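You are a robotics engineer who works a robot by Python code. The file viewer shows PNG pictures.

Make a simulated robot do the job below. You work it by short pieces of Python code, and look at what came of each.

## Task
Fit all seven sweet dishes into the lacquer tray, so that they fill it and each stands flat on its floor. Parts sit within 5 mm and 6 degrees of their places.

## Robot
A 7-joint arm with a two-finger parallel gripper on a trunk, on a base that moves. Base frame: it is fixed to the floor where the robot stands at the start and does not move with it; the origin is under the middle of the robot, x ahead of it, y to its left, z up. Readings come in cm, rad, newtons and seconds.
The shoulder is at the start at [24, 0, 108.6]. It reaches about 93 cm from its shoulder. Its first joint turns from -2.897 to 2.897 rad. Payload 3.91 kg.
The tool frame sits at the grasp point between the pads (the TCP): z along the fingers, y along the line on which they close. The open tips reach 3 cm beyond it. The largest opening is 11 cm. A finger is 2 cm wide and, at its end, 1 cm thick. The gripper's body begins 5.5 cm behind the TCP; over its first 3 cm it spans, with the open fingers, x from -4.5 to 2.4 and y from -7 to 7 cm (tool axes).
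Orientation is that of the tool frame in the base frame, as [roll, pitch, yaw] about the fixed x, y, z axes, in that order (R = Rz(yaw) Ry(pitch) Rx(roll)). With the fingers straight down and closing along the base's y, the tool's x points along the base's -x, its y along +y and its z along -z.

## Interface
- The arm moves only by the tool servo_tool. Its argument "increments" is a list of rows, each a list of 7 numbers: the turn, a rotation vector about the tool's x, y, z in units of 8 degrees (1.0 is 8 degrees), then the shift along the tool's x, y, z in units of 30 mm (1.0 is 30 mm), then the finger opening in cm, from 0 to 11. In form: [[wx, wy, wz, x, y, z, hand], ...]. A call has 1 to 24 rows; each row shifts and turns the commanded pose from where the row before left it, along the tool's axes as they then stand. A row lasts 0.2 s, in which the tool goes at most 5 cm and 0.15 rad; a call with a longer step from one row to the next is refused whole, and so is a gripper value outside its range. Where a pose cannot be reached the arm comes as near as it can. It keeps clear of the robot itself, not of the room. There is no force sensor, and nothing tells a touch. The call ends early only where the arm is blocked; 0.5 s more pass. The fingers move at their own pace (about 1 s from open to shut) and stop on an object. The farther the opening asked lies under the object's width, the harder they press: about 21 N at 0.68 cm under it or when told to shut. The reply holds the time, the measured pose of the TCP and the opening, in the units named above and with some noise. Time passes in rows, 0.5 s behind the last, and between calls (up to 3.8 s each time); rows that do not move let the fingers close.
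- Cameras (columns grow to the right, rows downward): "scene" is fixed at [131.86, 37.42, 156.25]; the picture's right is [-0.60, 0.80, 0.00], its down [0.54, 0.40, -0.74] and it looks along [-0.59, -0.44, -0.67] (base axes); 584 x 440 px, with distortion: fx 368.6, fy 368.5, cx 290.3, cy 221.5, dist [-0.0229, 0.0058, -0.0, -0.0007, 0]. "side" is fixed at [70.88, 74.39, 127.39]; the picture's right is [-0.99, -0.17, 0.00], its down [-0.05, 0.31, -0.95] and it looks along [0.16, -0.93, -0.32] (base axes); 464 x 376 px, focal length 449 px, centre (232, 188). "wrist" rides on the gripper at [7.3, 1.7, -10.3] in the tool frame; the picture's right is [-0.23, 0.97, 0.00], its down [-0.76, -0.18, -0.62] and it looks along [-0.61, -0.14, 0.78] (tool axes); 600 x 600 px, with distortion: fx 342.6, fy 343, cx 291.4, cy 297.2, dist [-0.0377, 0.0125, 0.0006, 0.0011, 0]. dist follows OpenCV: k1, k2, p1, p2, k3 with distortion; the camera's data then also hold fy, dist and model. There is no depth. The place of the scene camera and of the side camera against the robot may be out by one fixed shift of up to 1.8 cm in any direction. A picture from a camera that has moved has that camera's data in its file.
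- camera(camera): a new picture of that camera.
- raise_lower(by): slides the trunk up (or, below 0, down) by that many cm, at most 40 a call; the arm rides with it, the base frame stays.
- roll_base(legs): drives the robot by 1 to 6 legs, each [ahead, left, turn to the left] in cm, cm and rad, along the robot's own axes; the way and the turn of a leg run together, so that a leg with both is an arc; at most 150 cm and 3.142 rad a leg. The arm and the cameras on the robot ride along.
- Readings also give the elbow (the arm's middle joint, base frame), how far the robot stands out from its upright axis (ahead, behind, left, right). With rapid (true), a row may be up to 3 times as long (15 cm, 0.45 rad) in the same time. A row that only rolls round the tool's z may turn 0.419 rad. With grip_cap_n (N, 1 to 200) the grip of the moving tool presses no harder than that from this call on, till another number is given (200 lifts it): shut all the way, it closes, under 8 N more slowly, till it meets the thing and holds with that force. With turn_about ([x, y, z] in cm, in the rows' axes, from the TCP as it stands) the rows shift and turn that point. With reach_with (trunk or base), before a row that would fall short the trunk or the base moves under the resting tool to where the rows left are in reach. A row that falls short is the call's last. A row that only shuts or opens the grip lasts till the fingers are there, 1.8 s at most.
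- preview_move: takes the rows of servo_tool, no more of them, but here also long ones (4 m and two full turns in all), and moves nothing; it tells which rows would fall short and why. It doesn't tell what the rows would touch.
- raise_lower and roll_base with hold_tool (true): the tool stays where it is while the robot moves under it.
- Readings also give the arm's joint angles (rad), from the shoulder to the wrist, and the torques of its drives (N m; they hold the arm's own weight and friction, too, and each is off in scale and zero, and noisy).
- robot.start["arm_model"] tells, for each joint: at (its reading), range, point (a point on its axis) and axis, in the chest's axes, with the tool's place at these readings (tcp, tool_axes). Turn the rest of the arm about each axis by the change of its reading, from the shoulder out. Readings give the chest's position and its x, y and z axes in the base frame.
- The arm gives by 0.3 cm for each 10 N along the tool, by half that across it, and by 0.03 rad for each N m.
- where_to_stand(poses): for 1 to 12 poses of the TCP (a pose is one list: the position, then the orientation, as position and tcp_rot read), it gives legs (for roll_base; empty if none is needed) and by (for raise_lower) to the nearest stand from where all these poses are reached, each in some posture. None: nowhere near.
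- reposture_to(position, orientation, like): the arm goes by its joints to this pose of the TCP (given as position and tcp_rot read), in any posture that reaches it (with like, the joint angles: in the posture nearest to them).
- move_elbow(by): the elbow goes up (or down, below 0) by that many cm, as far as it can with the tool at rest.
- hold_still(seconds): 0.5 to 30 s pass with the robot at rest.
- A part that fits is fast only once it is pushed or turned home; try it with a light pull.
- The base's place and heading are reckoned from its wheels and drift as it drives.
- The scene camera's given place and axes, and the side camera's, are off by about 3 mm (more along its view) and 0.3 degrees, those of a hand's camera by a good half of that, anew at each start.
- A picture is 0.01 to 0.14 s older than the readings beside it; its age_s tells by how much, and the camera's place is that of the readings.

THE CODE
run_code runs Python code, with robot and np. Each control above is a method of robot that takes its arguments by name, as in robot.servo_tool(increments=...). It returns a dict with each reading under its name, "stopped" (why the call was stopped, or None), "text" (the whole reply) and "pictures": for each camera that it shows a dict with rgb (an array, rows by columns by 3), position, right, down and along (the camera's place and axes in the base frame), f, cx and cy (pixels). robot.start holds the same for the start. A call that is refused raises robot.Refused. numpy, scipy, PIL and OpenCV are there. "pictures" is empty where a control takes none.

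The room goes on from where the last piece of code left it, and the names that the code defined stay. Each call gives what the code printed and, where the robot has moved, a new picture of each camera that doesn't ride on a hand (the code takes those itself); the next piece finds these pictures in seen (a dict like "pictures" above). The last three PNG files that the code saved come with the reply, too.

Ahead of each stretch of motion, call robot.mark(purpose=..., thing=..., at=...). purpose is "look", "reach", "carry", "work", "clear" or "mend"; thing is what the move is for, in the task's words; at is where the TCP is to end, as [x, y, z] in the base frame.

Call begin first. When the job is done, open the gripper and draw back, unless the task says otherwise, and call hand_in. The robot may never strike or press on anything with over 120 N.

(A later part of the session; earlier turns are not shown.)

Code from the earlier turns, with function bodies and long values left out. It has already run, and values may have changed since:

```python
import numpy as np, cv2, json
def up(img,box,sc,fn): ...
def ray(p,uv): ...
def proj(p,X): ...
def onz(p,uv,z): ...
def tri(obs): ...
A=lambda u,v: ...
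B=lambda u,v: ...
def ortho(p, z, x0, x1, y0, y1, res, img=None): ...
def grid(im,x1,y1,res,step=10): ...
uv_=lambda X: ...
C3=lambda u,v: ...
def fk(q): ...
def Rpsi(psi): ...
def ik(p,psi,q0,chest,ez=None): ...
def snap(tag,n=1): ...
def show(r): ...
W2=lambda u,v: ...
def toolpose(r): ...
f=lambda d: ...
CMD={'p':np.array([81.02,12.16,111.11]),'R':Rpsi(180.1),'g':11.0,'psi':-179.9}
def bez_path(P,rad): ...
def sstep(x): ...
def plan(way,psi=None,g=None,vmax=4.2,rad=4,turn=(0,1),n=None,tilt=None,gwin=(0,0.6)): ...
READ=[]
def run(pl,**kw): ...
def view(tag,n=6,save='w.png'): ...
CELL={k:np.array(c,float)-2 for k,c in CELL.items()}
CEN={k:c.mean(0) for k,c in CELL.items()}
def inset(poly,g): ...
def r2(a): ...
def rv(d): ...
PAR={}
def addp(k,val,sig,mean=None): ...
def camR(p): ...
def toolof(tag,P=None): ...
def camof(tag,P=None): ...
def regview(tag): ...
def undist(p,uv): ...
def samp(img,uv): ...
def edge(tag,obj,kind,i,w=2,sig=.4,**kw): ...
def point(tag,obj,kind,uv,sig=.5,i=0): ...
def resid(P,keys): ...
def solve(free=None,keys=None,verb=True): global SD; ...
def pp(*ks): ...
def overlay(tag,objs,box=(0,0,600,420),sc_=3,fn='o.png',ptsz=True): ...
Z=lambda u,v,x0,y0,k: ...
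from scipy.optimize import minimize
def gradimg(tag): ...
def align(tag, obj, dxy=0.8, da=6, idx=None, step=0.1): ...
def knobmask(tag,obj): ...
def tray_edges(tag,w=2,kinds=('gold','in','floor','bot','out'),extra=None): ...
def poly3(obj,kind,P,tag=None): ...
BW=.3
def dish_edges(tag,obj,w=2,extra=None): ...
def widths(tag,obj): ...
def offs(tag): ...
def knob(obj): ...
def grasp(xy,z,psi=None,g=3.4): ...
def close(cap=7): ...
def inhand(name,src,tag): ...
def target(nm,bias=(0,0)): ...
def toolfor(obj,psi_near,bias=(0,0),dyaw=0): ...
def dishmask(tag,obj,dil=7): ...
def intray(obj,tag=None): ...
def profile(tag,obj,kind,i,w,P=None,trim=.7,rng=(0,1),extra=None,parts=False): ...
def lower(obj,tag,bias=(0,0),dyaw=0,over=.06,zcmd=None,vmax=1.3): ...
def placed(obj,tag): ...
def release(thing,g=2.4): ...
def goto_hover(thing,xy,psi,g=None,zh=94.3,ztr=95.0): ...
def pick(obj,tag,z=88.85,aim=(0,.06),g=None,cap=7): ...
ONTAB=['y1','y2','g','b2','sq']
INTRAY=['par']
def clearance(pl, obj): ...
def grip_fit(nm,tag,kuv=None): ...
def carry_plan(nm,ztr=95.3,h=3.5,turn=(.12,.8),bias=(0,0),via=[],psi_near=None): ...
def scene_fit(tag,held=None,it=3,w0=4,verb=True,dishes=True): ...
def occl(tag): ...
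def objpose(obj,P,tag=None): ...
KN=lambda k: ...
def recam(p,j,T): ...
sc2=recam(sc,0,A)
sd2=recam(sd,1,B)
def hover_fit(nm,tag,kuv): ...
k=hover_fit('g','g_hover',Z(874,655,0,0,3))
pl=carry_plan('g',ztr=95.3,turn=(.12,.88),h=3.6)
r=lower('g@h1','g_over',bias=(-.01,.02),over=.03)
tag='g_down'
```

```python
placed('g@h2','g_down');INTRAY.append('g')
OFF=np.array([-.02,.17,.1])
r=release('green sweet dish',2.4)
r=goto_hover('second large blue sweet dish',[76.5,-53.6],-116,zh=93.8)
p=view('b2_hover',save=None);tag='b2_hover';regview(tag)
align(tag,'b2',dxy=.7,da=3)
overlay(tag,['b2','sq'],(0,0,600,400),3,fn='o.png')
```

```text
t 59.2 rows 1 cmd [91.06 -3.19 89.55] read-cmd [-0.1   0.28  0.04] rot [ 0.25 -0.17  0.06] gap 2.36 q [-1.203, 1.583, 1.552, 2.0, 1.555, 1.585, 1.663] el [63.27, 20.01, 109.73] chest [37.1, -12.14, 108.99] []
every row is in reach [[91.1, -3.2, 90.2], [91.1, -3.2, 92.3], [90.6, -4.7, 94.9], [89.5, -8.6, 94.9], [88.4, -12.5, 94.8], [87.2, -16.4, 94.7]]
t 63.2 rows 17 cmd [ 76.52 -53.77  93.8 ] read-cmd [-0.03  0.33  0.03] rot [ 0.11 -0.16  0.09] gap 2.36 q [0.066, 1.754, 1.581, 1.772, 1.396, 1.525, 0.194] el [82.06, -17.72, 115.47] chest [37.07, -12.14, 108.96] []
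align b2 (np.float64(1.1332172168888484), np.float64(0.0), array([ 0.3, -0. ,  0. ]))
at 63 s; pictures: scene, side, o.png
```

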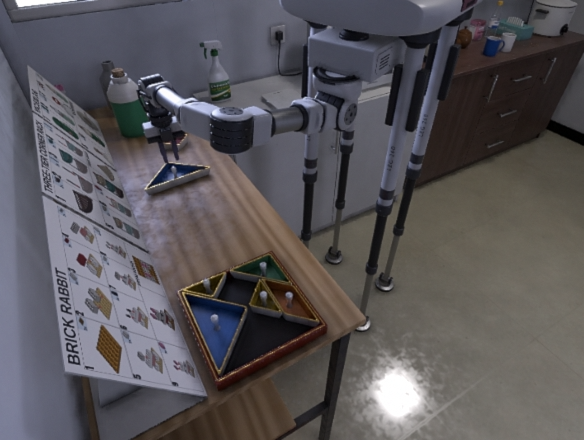

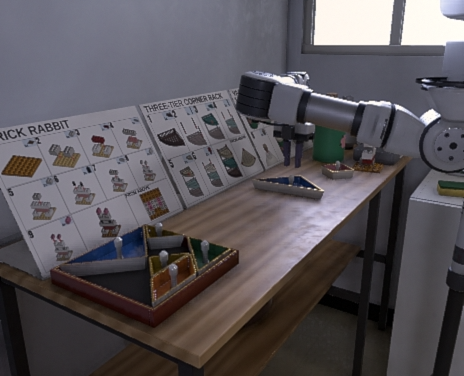

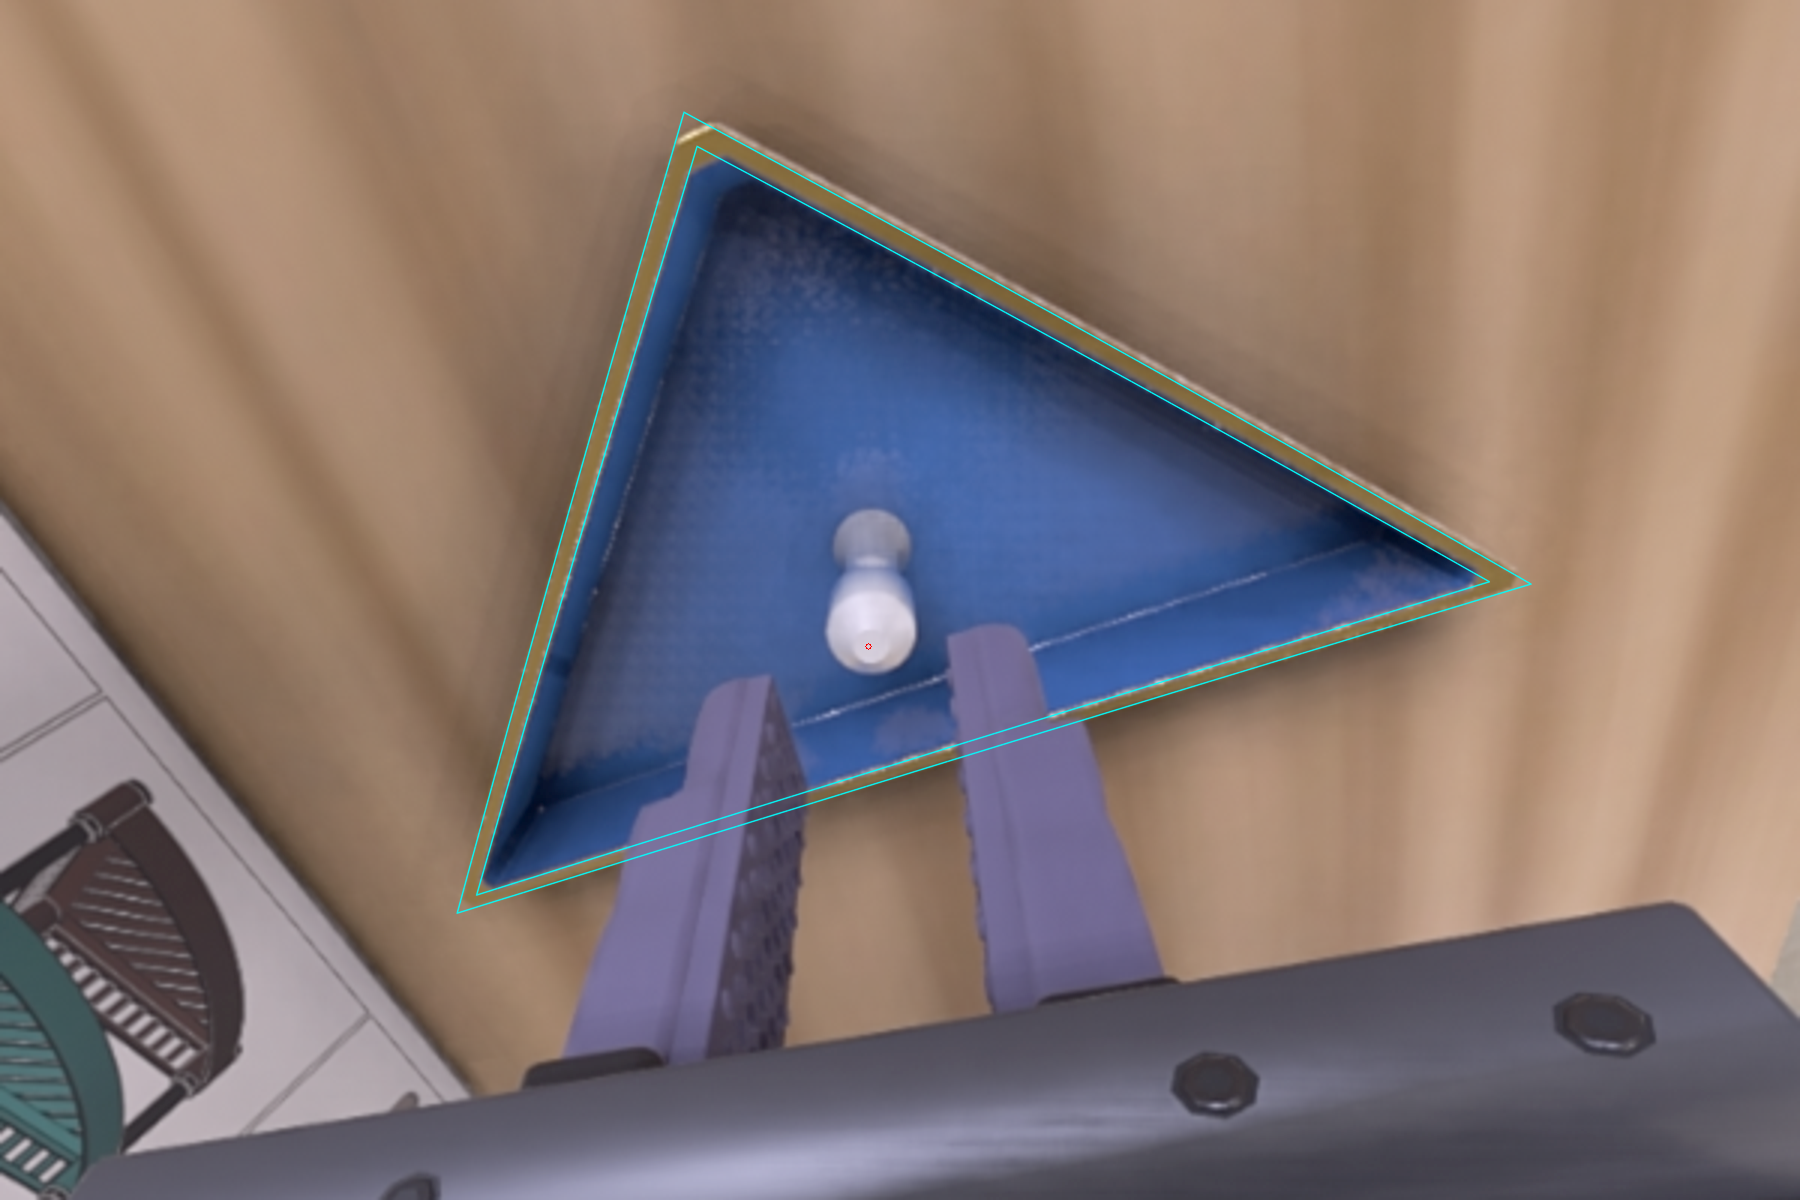

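```python
k=hover_fit('b2','b2_hover',Z(870,648,0,0,3))
assert np.abs(k[:2]).max()<.7
r=pick('b2','b2_hover',z=88.85)
p=view('b2_grip',save=None)
grip_fit('b2','b2_grip')
overlay('b2_grip',['b2@h0'],(0,0,600,380),3,fn='o.png')
pl=carry_plan('b2',ztr=96.3,turn=(.12,.88),h=3.6)
```

```text
n 235 rms 0.62 bad [(('g_down', 'tray', 'in', 0), [0.0, -2.0])]
knob in tool [-0.1  -0.08  5.64] (array([0.02, 0.14, 0.13]), array([-0.12, -0.1 ,  0.13]))
b2 [76.621, -53.623, -109.13] +- [0.09 0.07 0.16]
kn_b2 [-0.051, 0.027] +- [0.05 0.04]
t 64.4 rows 4 cmd [ 76.7  -53.75  88.85] read-cmd [0.04 0.29 0.16] rot [ 0.11 -0.16  0.09] gap 2.36 q [0.068, 1.693, 1.658, 1.78, 1.47, 1.463, 0.188] el [82.36, -17.83, 113.19] chest [37.07, -12.15, 108.96] []
t 65.5 rows 1 cmd [ 76.7  -53.75  88.85] read-cmd [0.02 0.31 0.15] rot [ 0.11 -0.16  0.09] gap 1.45 q [0.068, 1.693, 1.658, 1.78, 1.47, 1.463, 0.188] el [82.6, -18.27, 112.92] chest [37.07, -12.15, 108.96] []
n 238 rms 0.62 bad [(('g_down', 'tray', 'in', 0), [0.0, -2.0])]
b2@h0 [0.108, 0.014, 2.764, 6.776, -0.154, 0.149] +- [0.03 0.03 0.05 0.15 0.29 0.83]
L [23.373] +- [0.09]
gm [0.255] +- [0.01]
[104.18   8.37  89.77] -119.4577552783968 23 [(84.0, 4.3, 9.0), (85.9, 5.4, 9.0), (89.1, 7.3, 9.0), (90.8, 8.2, 9.0), (90.8, 8.1, 9.0), (90.8, 8.1, 9.0), (90.8, 8.0, 9.0), (90.8, 7.9, 9.0), (90.8, 7.9, 9.0), (90.8, 7.8, 9.0), (90.8, 7.7, 9.0), (90.8, 7.7, 9.0), (90.8, 7.6, 9.0), (90.8, 7.5, 9.0), (90.8, 7.5, 1.7), (90.8, 7.4, 1.7), (90.8, 7.3, 1.7), (90.8, 7.3, 1.7), (90.8, 7.2, 1.7), (90.8, 7.1, 1.7), (90.2, 6.8, 9.0), (88.4, 5.7, 9.0), (87.8, 5.3, 9.0)]
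every row is in reach
at 66 s; pictures: scene, side, o.png
```

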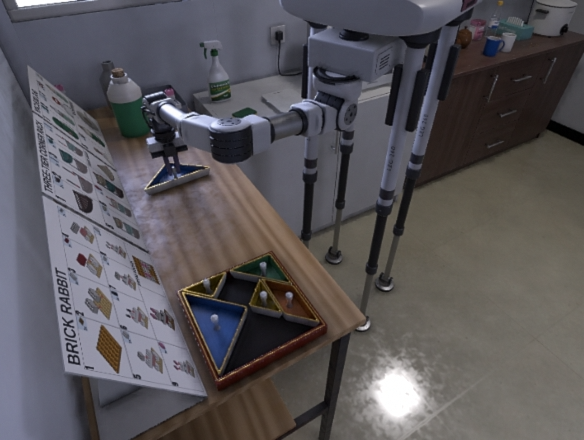

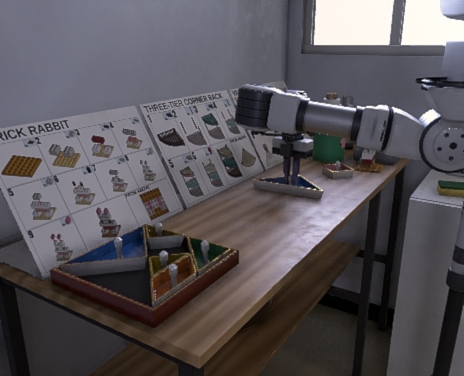

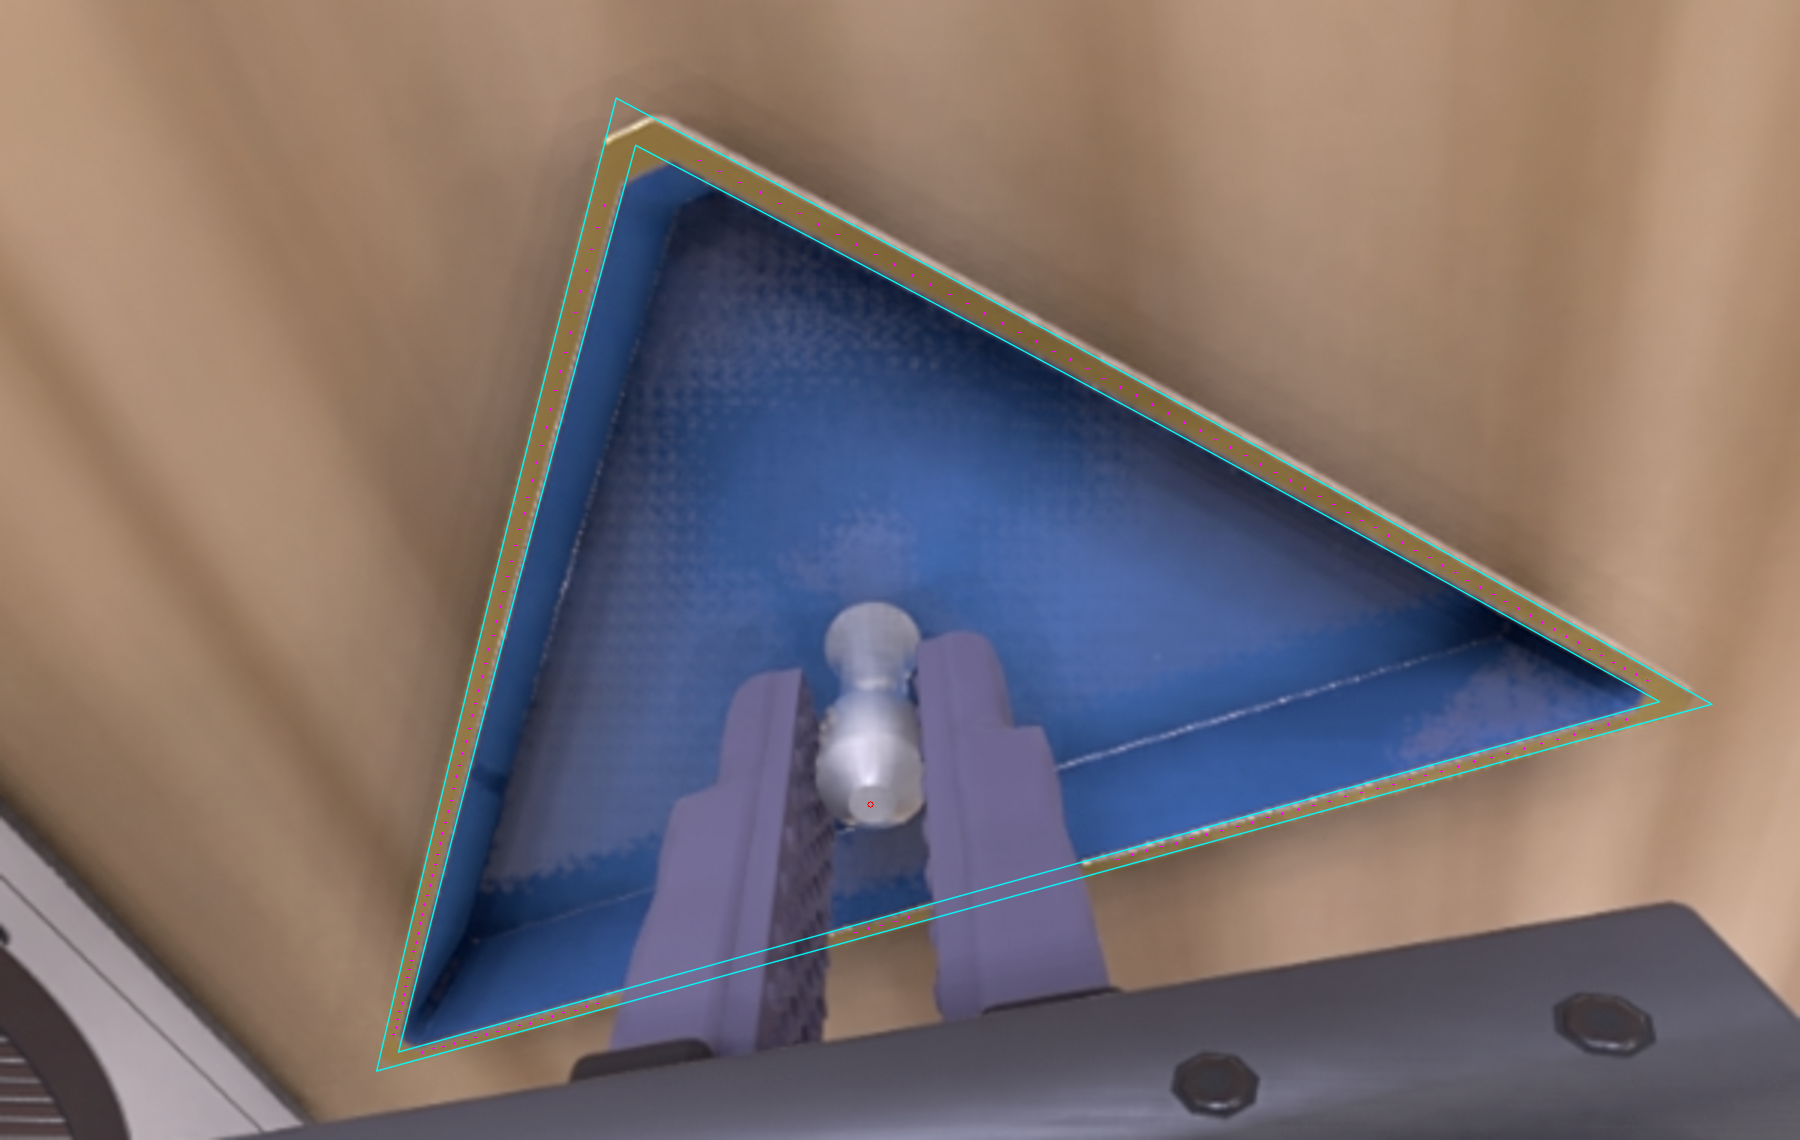

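```python
def outline(nm,xy,yaw):
    q=inset((CELL[nm]-CEN[nm])*PAR['L'][0]/4,PAR['gm'][0]-BW/2);o=[]
    for i in range(len(q)):
        a,b,c=q[i-1],q[i],q[(i+1)%len(q)];u1=(a-b)/np.linalg.norm(a-b);u2=(c-b)/np.linalg.norm(c-b);o+=[b+u1*.4,b+u2*.4]
    return np.array(o)@r2(yaw).T+CEN[nm]*PAR['hi'][0]/2+np.array(xy)
def sep(a,b):
    best=-9
    for P_,Q_ in((a,b),(b,a)):
        d=np.roll(P_,-1,0)-P_;n=np.c_[d[:,1],-d[:,0]];n/=np.linalg.norm(n,axis=1,keepdims=True)
        best=max(best,((Q_@n.T).min(0)-(P_*n).sum(1)).max())
    return best
def gaps(nm,x):
    q=outline(nm,x[:2],x[2]);g={'wall':PAR['hi'][0]-np.abs(q).max()}
    for k in INTRAY:
        if k==nm: continue
        e,a=intray(k+'@t');g[k]=sep(q,outline(k,e[:2],a[2]))
    return g
def best_pose(nm):
    rr=minimize(lambda x:np.log(np.sum(np.exp(-np.array(list(gaps(nm,x).values()))*40))),np.array([.01,.01,.05]),method='Nelder-Mead',options=dict(initial_simplex=np.array([[0,0,0],[.1,0,0],[0,.1,0],[0,0,.4]])))
    print(rr.x,{k:round(float(g),2) for k,g in gaps(nm,rr.x).items()});return rr.x
bp=best_pose('b2')
ONTAB.remove('b2')
pl=carry_plan('b2',ztr=96.3,turn=(.12,.88),h=3.6,bias=tuple(bp[:2]))
robot.mark(purpose='carry',thing='second large blue sweet dish',at=[float(x) for x in pl['T']])
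r=run(pl)
p=view('b2_over',save=None);tag='b2_over'
addp('b2@h1',PAR['b2@h0'],[.1,.1,.05,2,.5,.5])
scene_fit(tag,'b2@h1');bp=best_pose('b2')
overlay(tag,['tray','b2@h1']+[k+'@t' for k in INTRAY],(0,0,600,420),3,fn='o.png')
```

```text
[-0.04 -0.02 -0.  ] {'wall': 0.07, 'par': 0.08, 'b1': 0.08, 'y1': 0.25, 'y2': 8.56, 'g': 8.45}
[104.18   8.41  89.77] -119.4577552783968 23 [(84.0, 4.3, 9.0), (85.9, 5.4, 9.0), (89.1, 7.3, 9.0), (90.8, 8.2, 9.0), (90.8, 8.1, 9.0), (90.8, 8.1, 9.0), (90.8, 8.0, 9.0), (90.8, 7.9, 9.0), (90.8, 7.9, 9.0), (90.8, 7.8, 9.0), (90.8, 7.7, 9.0), (90.8, 7.7, 9.0), (90.8, 7.6, 9.0), (90.8, 7.5, 9.0), (90.8, 7.5, 1.7), (90.8, 7.4, 1.7), (90.8, 7.3, 1.7), (90.8, 7.3, 1.7), (90.8, 7.2, 1.7), (90.8, 7.2, 1.7), (90.2, 6.8, 9.0), (88.4, 5.7, 9.0), (87.8, 5.4, 9.0)]
every row is in reach
t 70.6 rows 23 cmd [104.2    8.24  93.27] read-cmd [-0.04  0.4  -0.01] rot [ 0.08 -0.09  0.11] gap 1.45 q [-1.016, 1.623, 1.524, 1.342, 1.531, 1.628, 1.756] el [69.04, 16.21, 111.53] chest [36.98, -12.2, 109.54] []
n 251 rms 0.61 bad [(('g_down', 'tray', 'in', 0), [0.0, -2.0])]
par [-0.09  0.03  0.03] [ 0.    0.   -0.51] | b1 [-0.17 -0.03  0.03] [0.   0.   0.12] | y1 [ 0.02 -0.07  0.03] [0.   0.   0.05] | y2 [ 0.05 -0.    0.03] [ 0.    0.   -0.02] | g [-0.02  0.06  0.03] [0.   0.   0.03] | 
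HELD [-0.15 -0.04  3.53] [0.06 0.25 0.19] offs [-0.02  0.29  0.03] [-0.   -0.18  0.16]
b2@h1 [0.105, 0.01, 2.76, 6.828, -0.127, 0.175] +- [0.03 0.03 0.03 0.14 0.22 0.45]
tray [101.101, 1.095, -112.657] +- [0.03 0.03 0.09]
hi [11.693] +- [0.02]
L [23.396] +- [0.08]
gm [0.258] +- [0.01]
zfl [84.193] +- [0.04]
[-0.04 -0.01  0.  ] {'wall': 0.07, 'par': 0.08, 'b1': 0.08, 'y1': 0.3, 'y2': 8.54, 'g': 8.45}
at 71 s; pictures: scene, side, o.png
```

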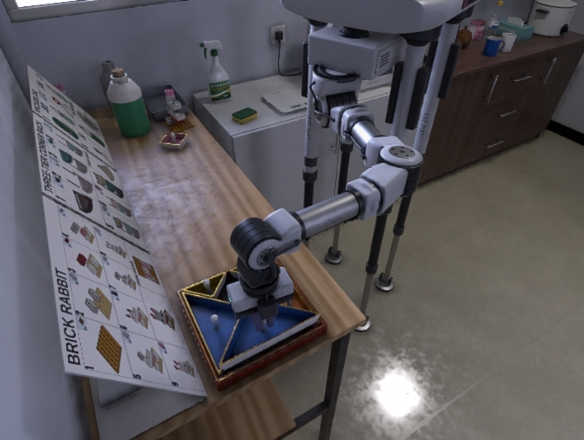

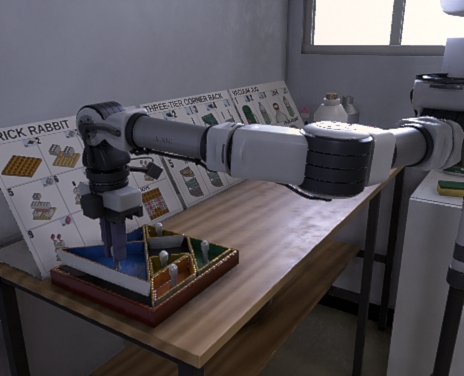

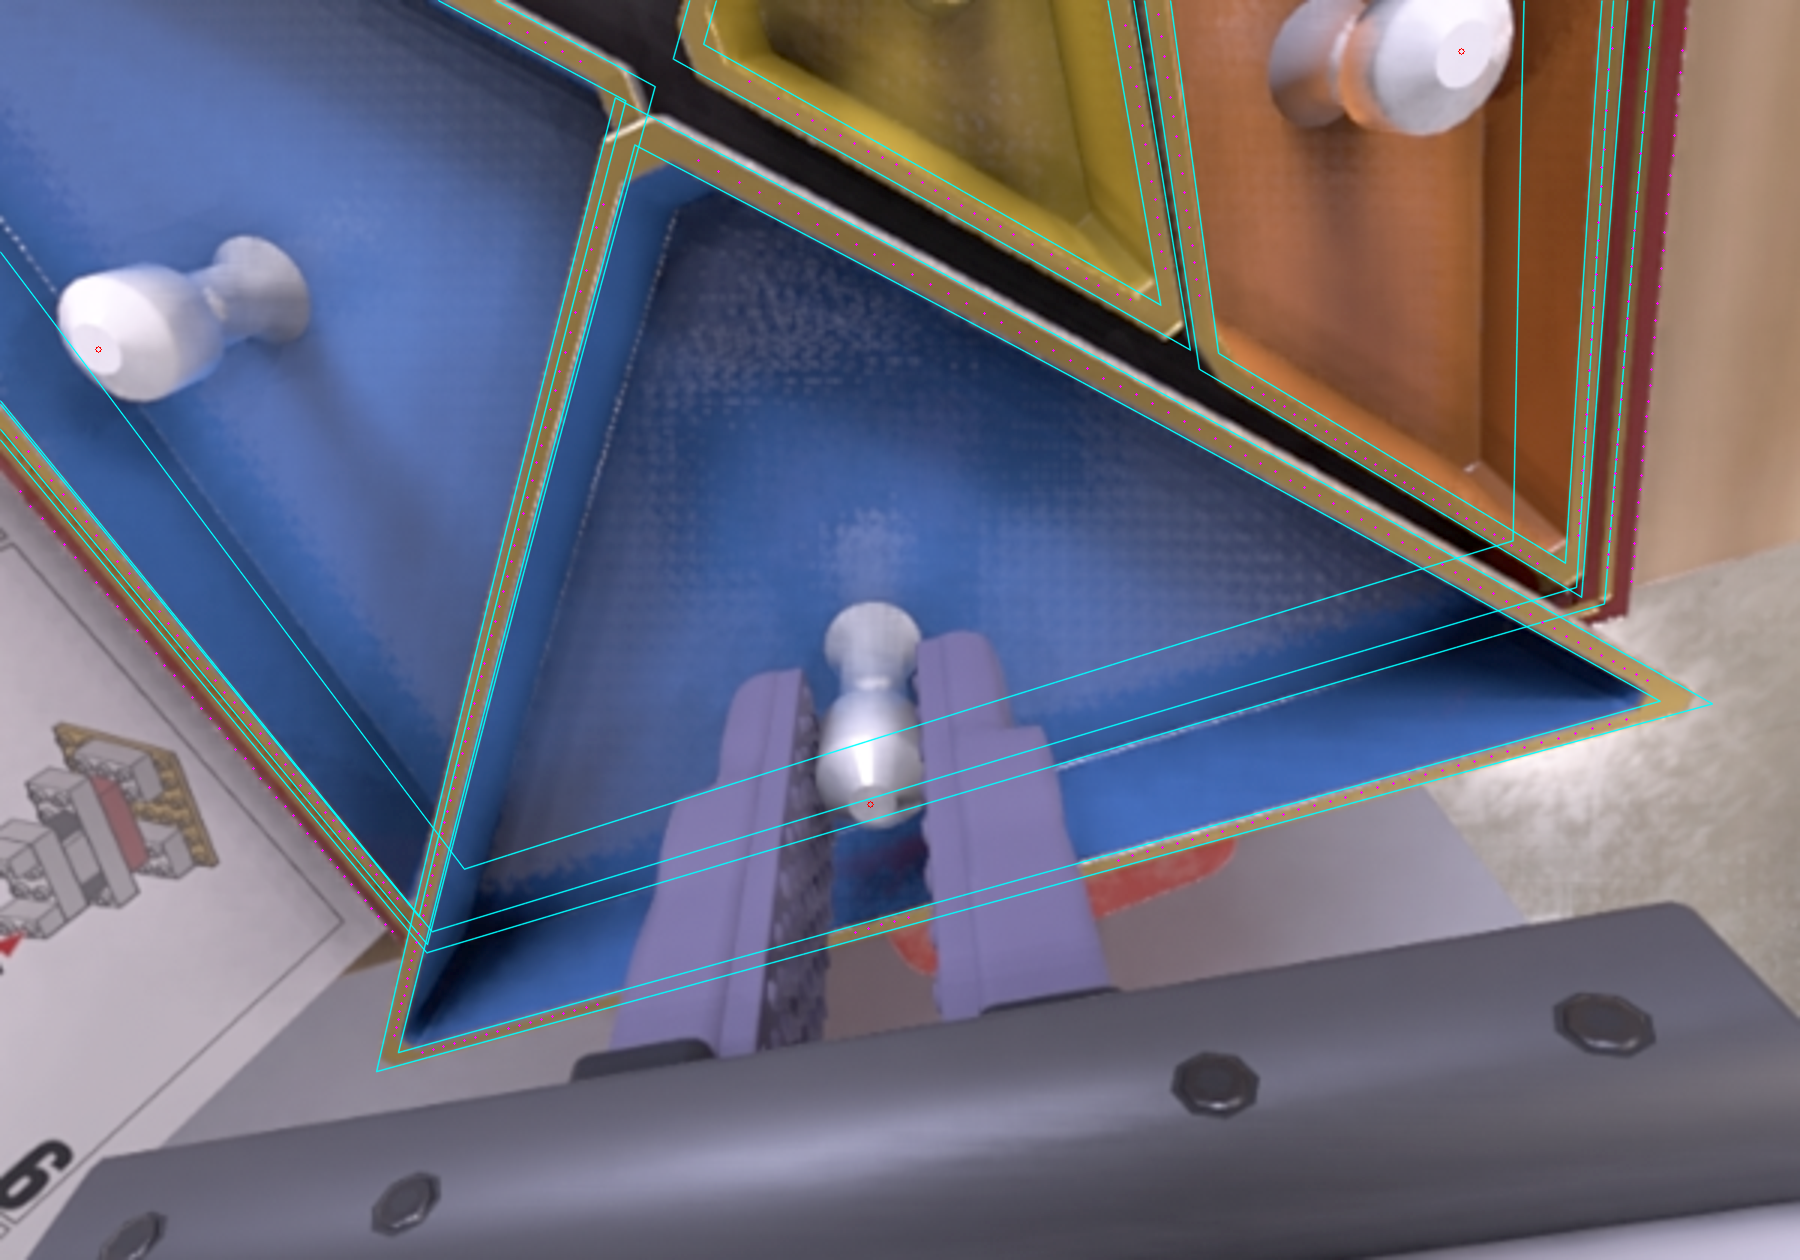

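```python
r=lower('b2@h1','b2_over',bias=(-.01,-.01),over=.05,vmax=.9)
p=view('b2_down');tag='b2_down'
addp('b2@h2',PAR['b2@h1'],[.1,.1,.15,2,.5,.5])
scene_fit(tag,'b2@h2');print(r['joint torques'],READ[-2][1]['joint torques']);pp('dzt','hr','ztab')
overlay(tag,['tray','b2@h2']+[k+'@t' for k in INTRAY],(0,0,600,420),3,fn='o.png',ptsz=False)
```

```text
t 72.2 rows 7 cmd [104.17   8.1   89.69] read-cmd [0.04 0.17 0.06] rot [ 0.13 -0.11 -0.16] gap 1.45 q [-1.016, 1.58, 1.562, 1.351, 1.566, 1.581, 1.759] el [69.01, 16.79, 109.83] chest [36.98, -12.19, 109.54] []
n 265 rms 0.61 bad [(('g_down', 'tray', 'in', 0), [0.0, -2.1])]
par [-0.1   0.03  0.04] [ 0.    0.   -0.52] | b1 [-0.15 -0.02  0.04] [0.   0.   0.05] | y1 [ 0.   -0.07  0.04] [0.   0.   0.15] | y2 [0.05 0.   0.04] [ 0.    0.   -0.02] | g [-0.02  0.06  0.04] [0.   0.   0.01] | 
HELD [-0.02  0.07 -0.05] [0.28 0.25 0.22] offs [0.06 0.26 0.05] [ 0.   -0.13 -0.15]
b2@h2 [0.095, 0.027, 2.766, 7.375, 0.136, 0.223] +- [0.03 0.03 0.04 0.14 0.23 0.48]
tray [101.096, 1.098, -112.641] +- [0.03 0.03 0.09]
hi [11.689] +- [0.02]
L [23.363] +- [0.07]
gm [0.252] +- [0.01]
zfl [84.208] +- [0.04]
[-1.34, 19.5, -9.66, 0.42, 0.0, -0.15, 0.06] [-1.39, 20.61, -9.8, 0.16, 0.14, 0.01, 0.07]
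dzt [0.045] +- [0.04]
hr [2.811] +- [0.04]
ztab [83.407] +- [0.04]
at 72 s; pictures: scene, side, w.png, o.png
```

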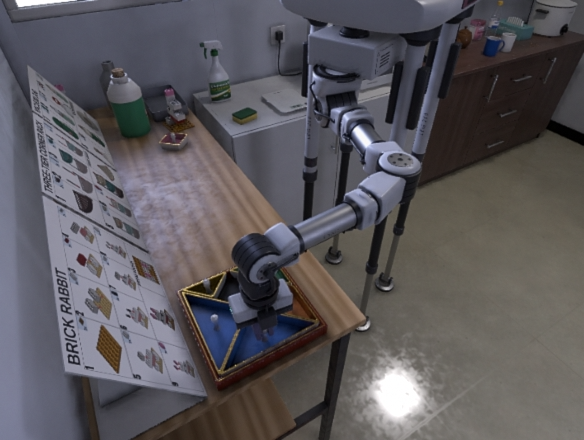

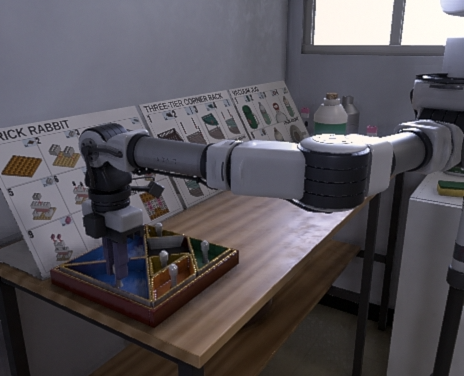

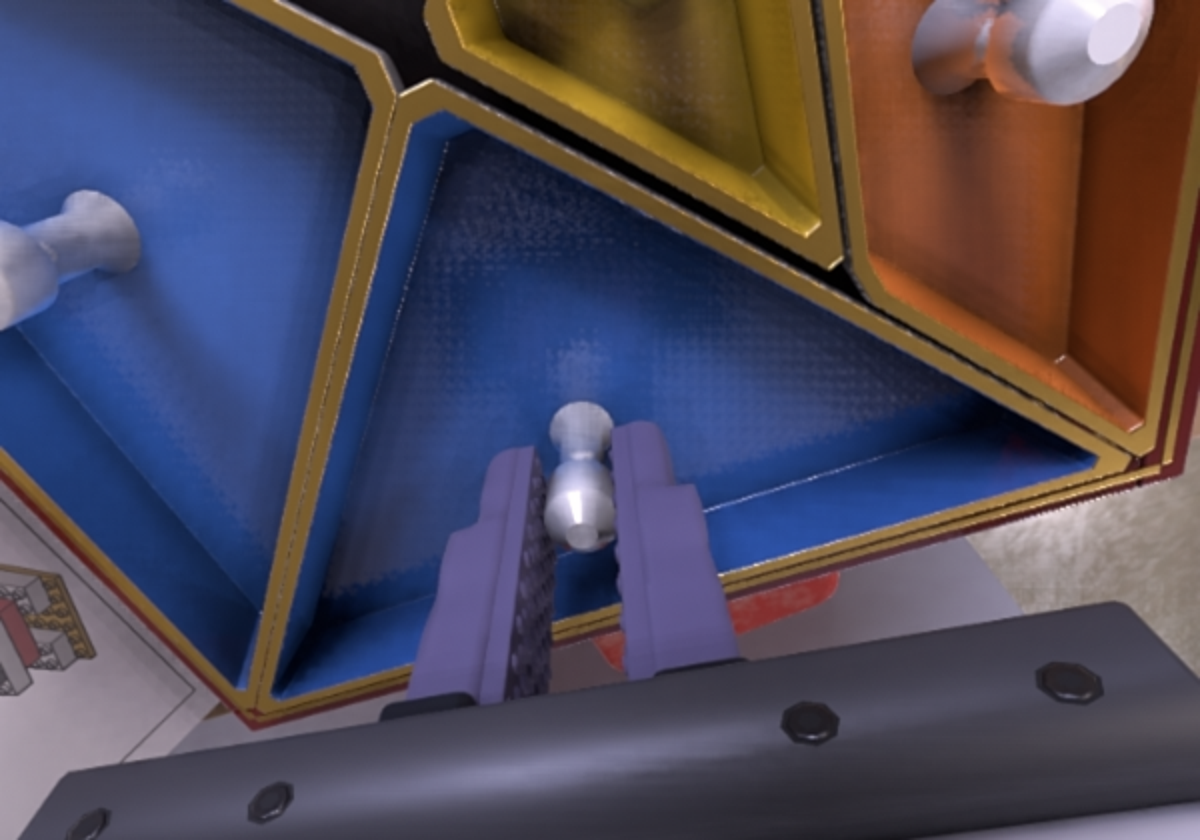

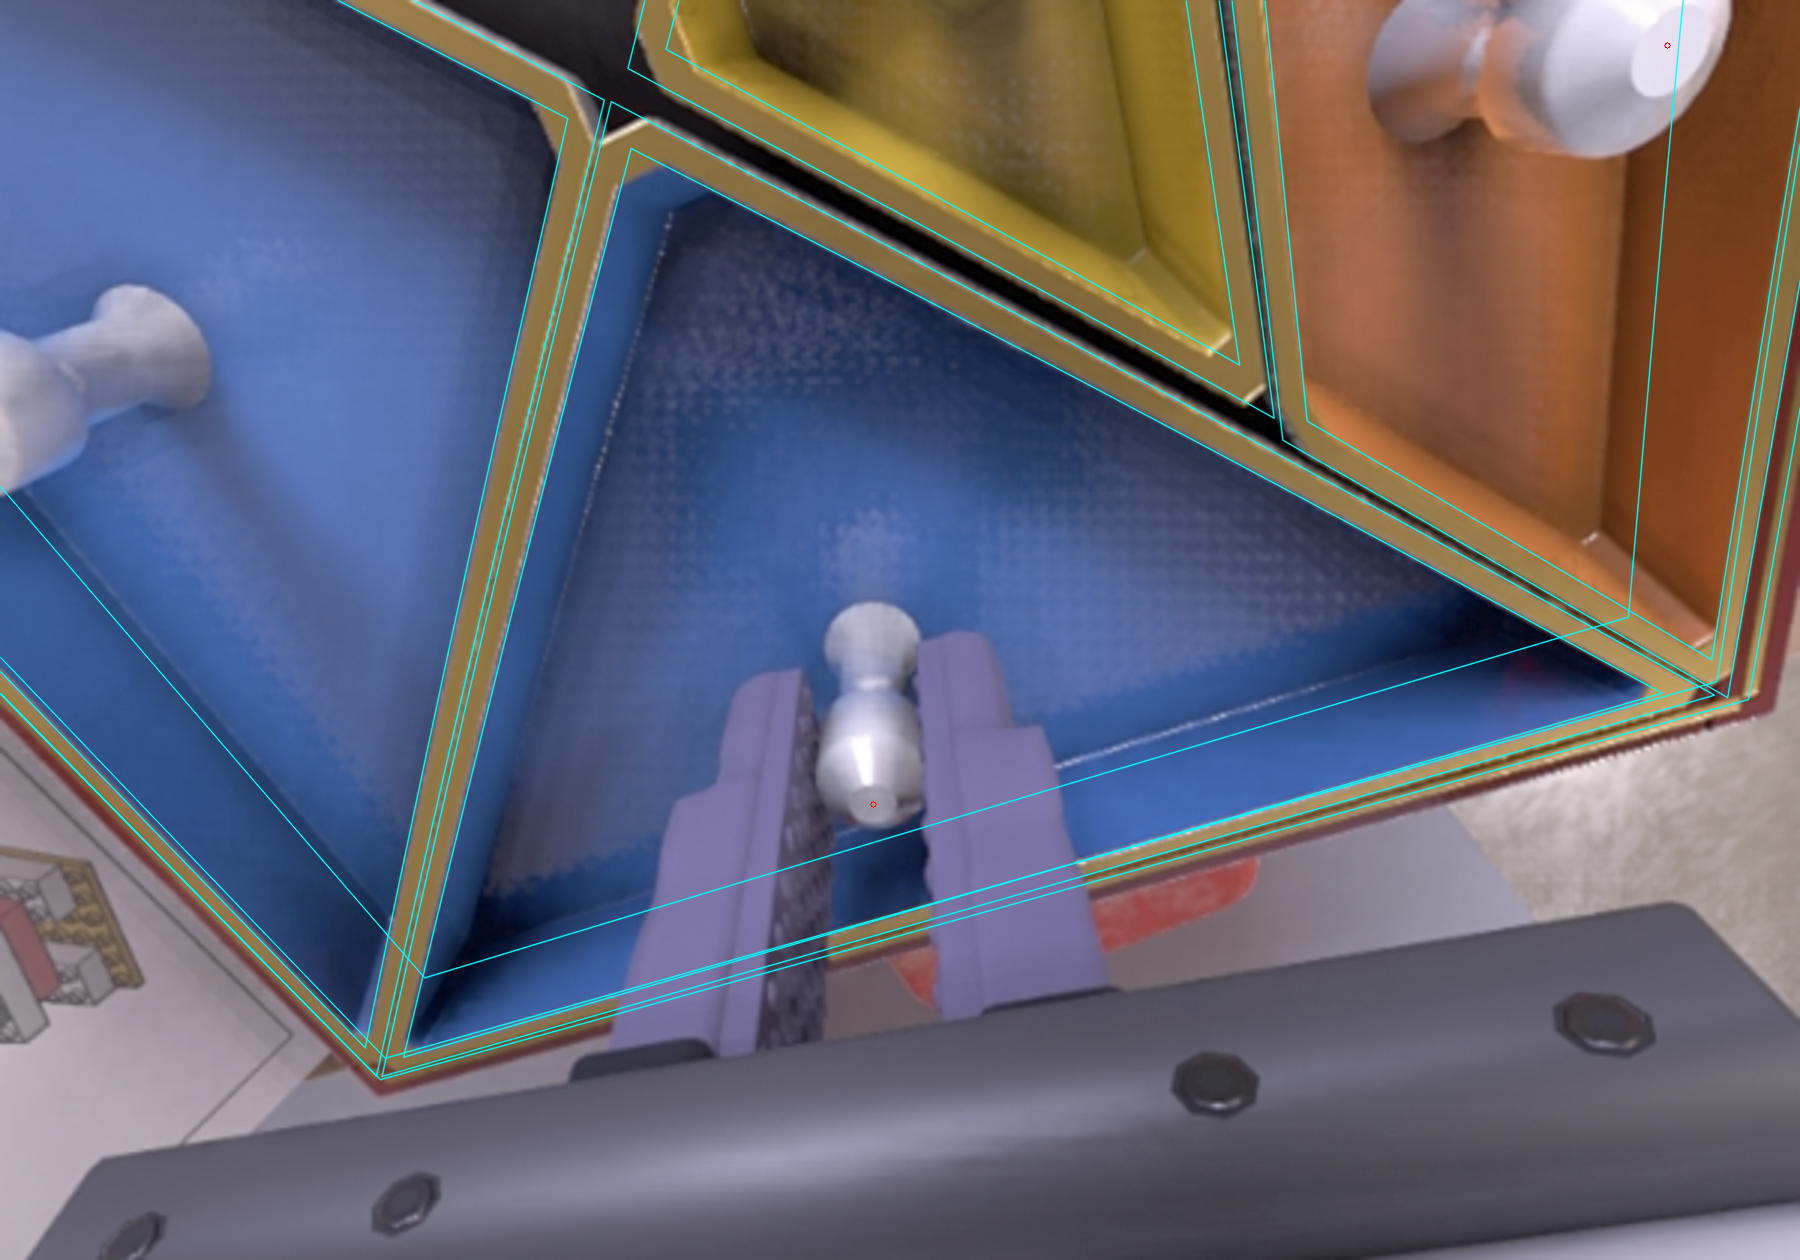

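```python
placed('b2@h2','b2_down');INTRAY.append('b2')
for a,b in [(C3(352,212),(331,94)),(C3(508,272),(371,129))]: print(uv_(tri([(sc2,a),(sd2,b)])[0]))
print('sq',uv_(np.r_[PAR['sq'][:2],88]))
OFF=np.array([.02,.2,.1])
r=release('second large blue sweet dish',2.4)
robot.mark(purpose='reach',thing='square sweet dish',at=[62.4,-71.3,88.9]);c0=CMD['p']
pl=plan([[c0[0],c0[1],95.0],[62.4,-71.55,93.8]],psi=-174,rad=2.2,turn=(.06,.9),vmax=4.6)
pv=robot.preview_move(increments=pl['rows'][:24])['text'];print(len(pl['rows']),pv);assert pv.startswith('every row') and len(pl['rows'])<=24
r=run(pl)
p=view('sq_hover',save=None);tag='sq_hover';regview(tag)
align(tag,'sq',dxy=.9,da=6)
overlay(tag,['sq'],(0,0,600,400),3,fn='o.png')
```

```text
[[-58.48  95.85 107.83]]
[[-56.74  79.94  97.42]]
sq [[-41.03  85.26  88.  ]]
t 72.7 rows 1 cmd [104.17   8.1   89.69] read-cmd [0.04 0.16 0.06] rot [ 0.1  -0.16 -0.16] gap 2.36 q [-1.016, 1.58, 1.562, 1.351, 1.566, 1.581, 1.759] el [69.01, 16.79, 109.83] chest [36.97, -12.2, 109.54] []
24 every row is in reach
t 78.1 rows 24 cmd [ 62.4  -71.55  93.8 ] read-cmd [-0.06  0.28 -0.07] rot [-0.02 -0.17  0.16] gap 2.36 q [0.665, 1.716, 1.599, 1.311, 1.428, 1.583, 1.063] el [72.91, -36.53, 113.2] chest [37.16, -12.09, 108.3] []
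align sq (np.float64(1.051992429199504), np.float64(-2.0), array([ 0.2, -0.1,  0. ]))
at 78 s; pictures: scene, side, o.png
```

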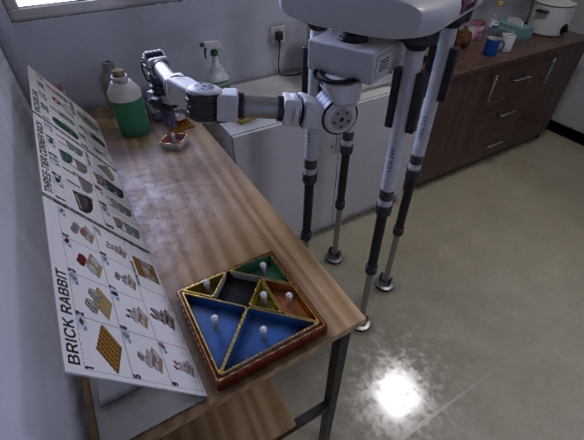

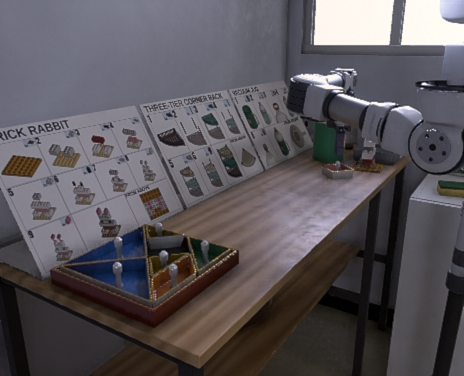

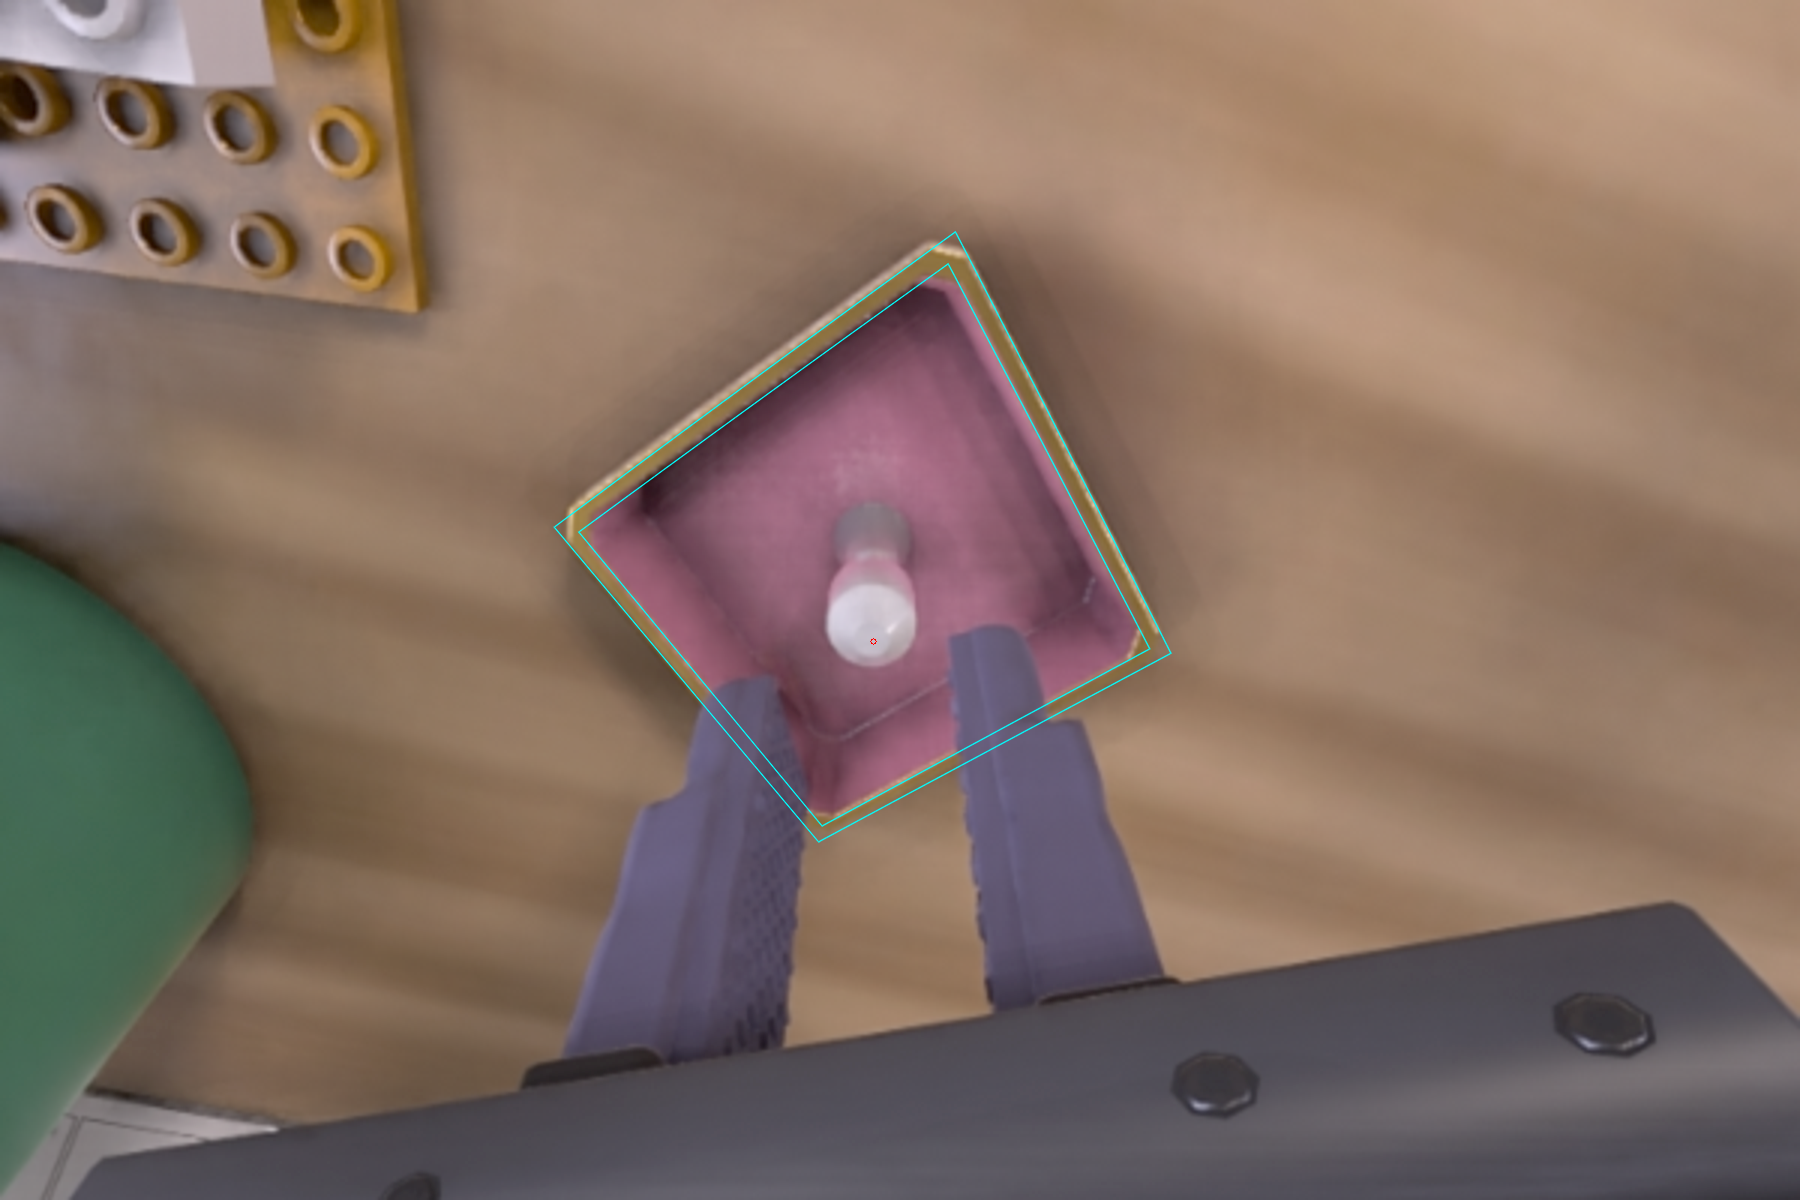

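```python
k=hover_fit('sq','sq_hover',Z(871,640,0,0,3))
assert np.abs(k[:2]).max()<.7
r=pick('sq','sq_hover',z=88.85)
p=view('sq_grip',save=None)
grip_fit('sq','sq_grip')
overlay('sq_grip',['sq@h0'],(0,0,600,380),3,fn='o.png')
bp=best_pose('sq')
pl=carry_plan('sq',ztr=96.2,turn=(.12,.88),h=3.6,bias=tuple(bp[:2]))
```

```text
n 270 rms 0.61 bad [(('g_down', 'tray', 'in', 0), [0.0, -2.1])]
knob in tool [ 0.07 -0.02  5.53] (array([0.03, 0.13, 0.02]), array([-0.04, -0.33,  0.08]))
sq [62.382, -71.449, -109.478] +- [0.1  0.09 0.28]
kn_sq [-0.008, 0.011] +- [0.04 0.05]
t 79.2 rows 4 cmd [ 62.37 -71.64  88.85] read-cmd [-0.03  0.32 -0.01] rot [-0.07 -0.18  0.28] gap 2.36 q [0.665, 1.653, 1.648, 1.321, 1.477, 1.517, 1.056] el [73.28, -37.0, 111.0] chest [37.16, -12.09, 108.3] []
t 80.6 rows 1 cmd [ 62.37 -71.64  88.85] read-cmd [-0.11  0.23  0.03] rot [-0.07 -0.18  0.16] gap 1.48 q [0.665, 1.653, 1.648, 1.323, 1.475, 1.518, 1.054] el [73.28, -37.0, 111.0] chest [37.16, -12.09, 108.3] []
n 274 rms 0.61 bad [(('g_down', 'tray', 'in', 0), [0.0, -2.1])]
sq@h0 [0.071, 0.011, 2.665, 64.495, -0.206, -0.61] +- [0.03 0.02 0.04 0.24 0.45 0.49]
L [23.355] +- [0.07]
gm [0.251] +- [0.01]
[-0.05  0.05  0.05] {'wall': 0.49, 'par': 0.72, 'b1': 0.23, 'y1': 0.24, 'y2': 0.24, 'g': 0.23, 'b2': 0.83}
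[98.99 -4.27 89.69] -177.1369882659399 25 [(84.1, 16.1, 9.0), (86.1, 17.2, 9.0), (89.3, 19.1, 9.0), (90.8, 19.7, 9.0), (90.8, 19.3, 9.0), (90.8, 18.9, 9.0), (90.8, 18.6, 9.0), (90.8, 18.2, 9.0), (90.8, 17.8, 9.0), (90.8, 17.5, 9.0), (90.8, 17.1, 9.0), (90.8, 16.7, 9.0), (90.8, 16.4, 9.0), (90.8, 16.0, 9.0), (90.8, 15.6, 9.0), (90.8, 15.3, 9.0), (90.8, 14.9, 9.0), (90.8, 14.5, 9.0), (90.8, 14.2, 9.0), (90.8, 13.8, 9.0), (90.8, 13.5, 9.0), (90.8, 13.1, 1.7), (90.3, 12.5, 9.0), (88.5, 11.4, 9.0), (87.8, 11.0, 9.0)]
every row is in reach
at 81 s; pictures: scene, side, o.png
```

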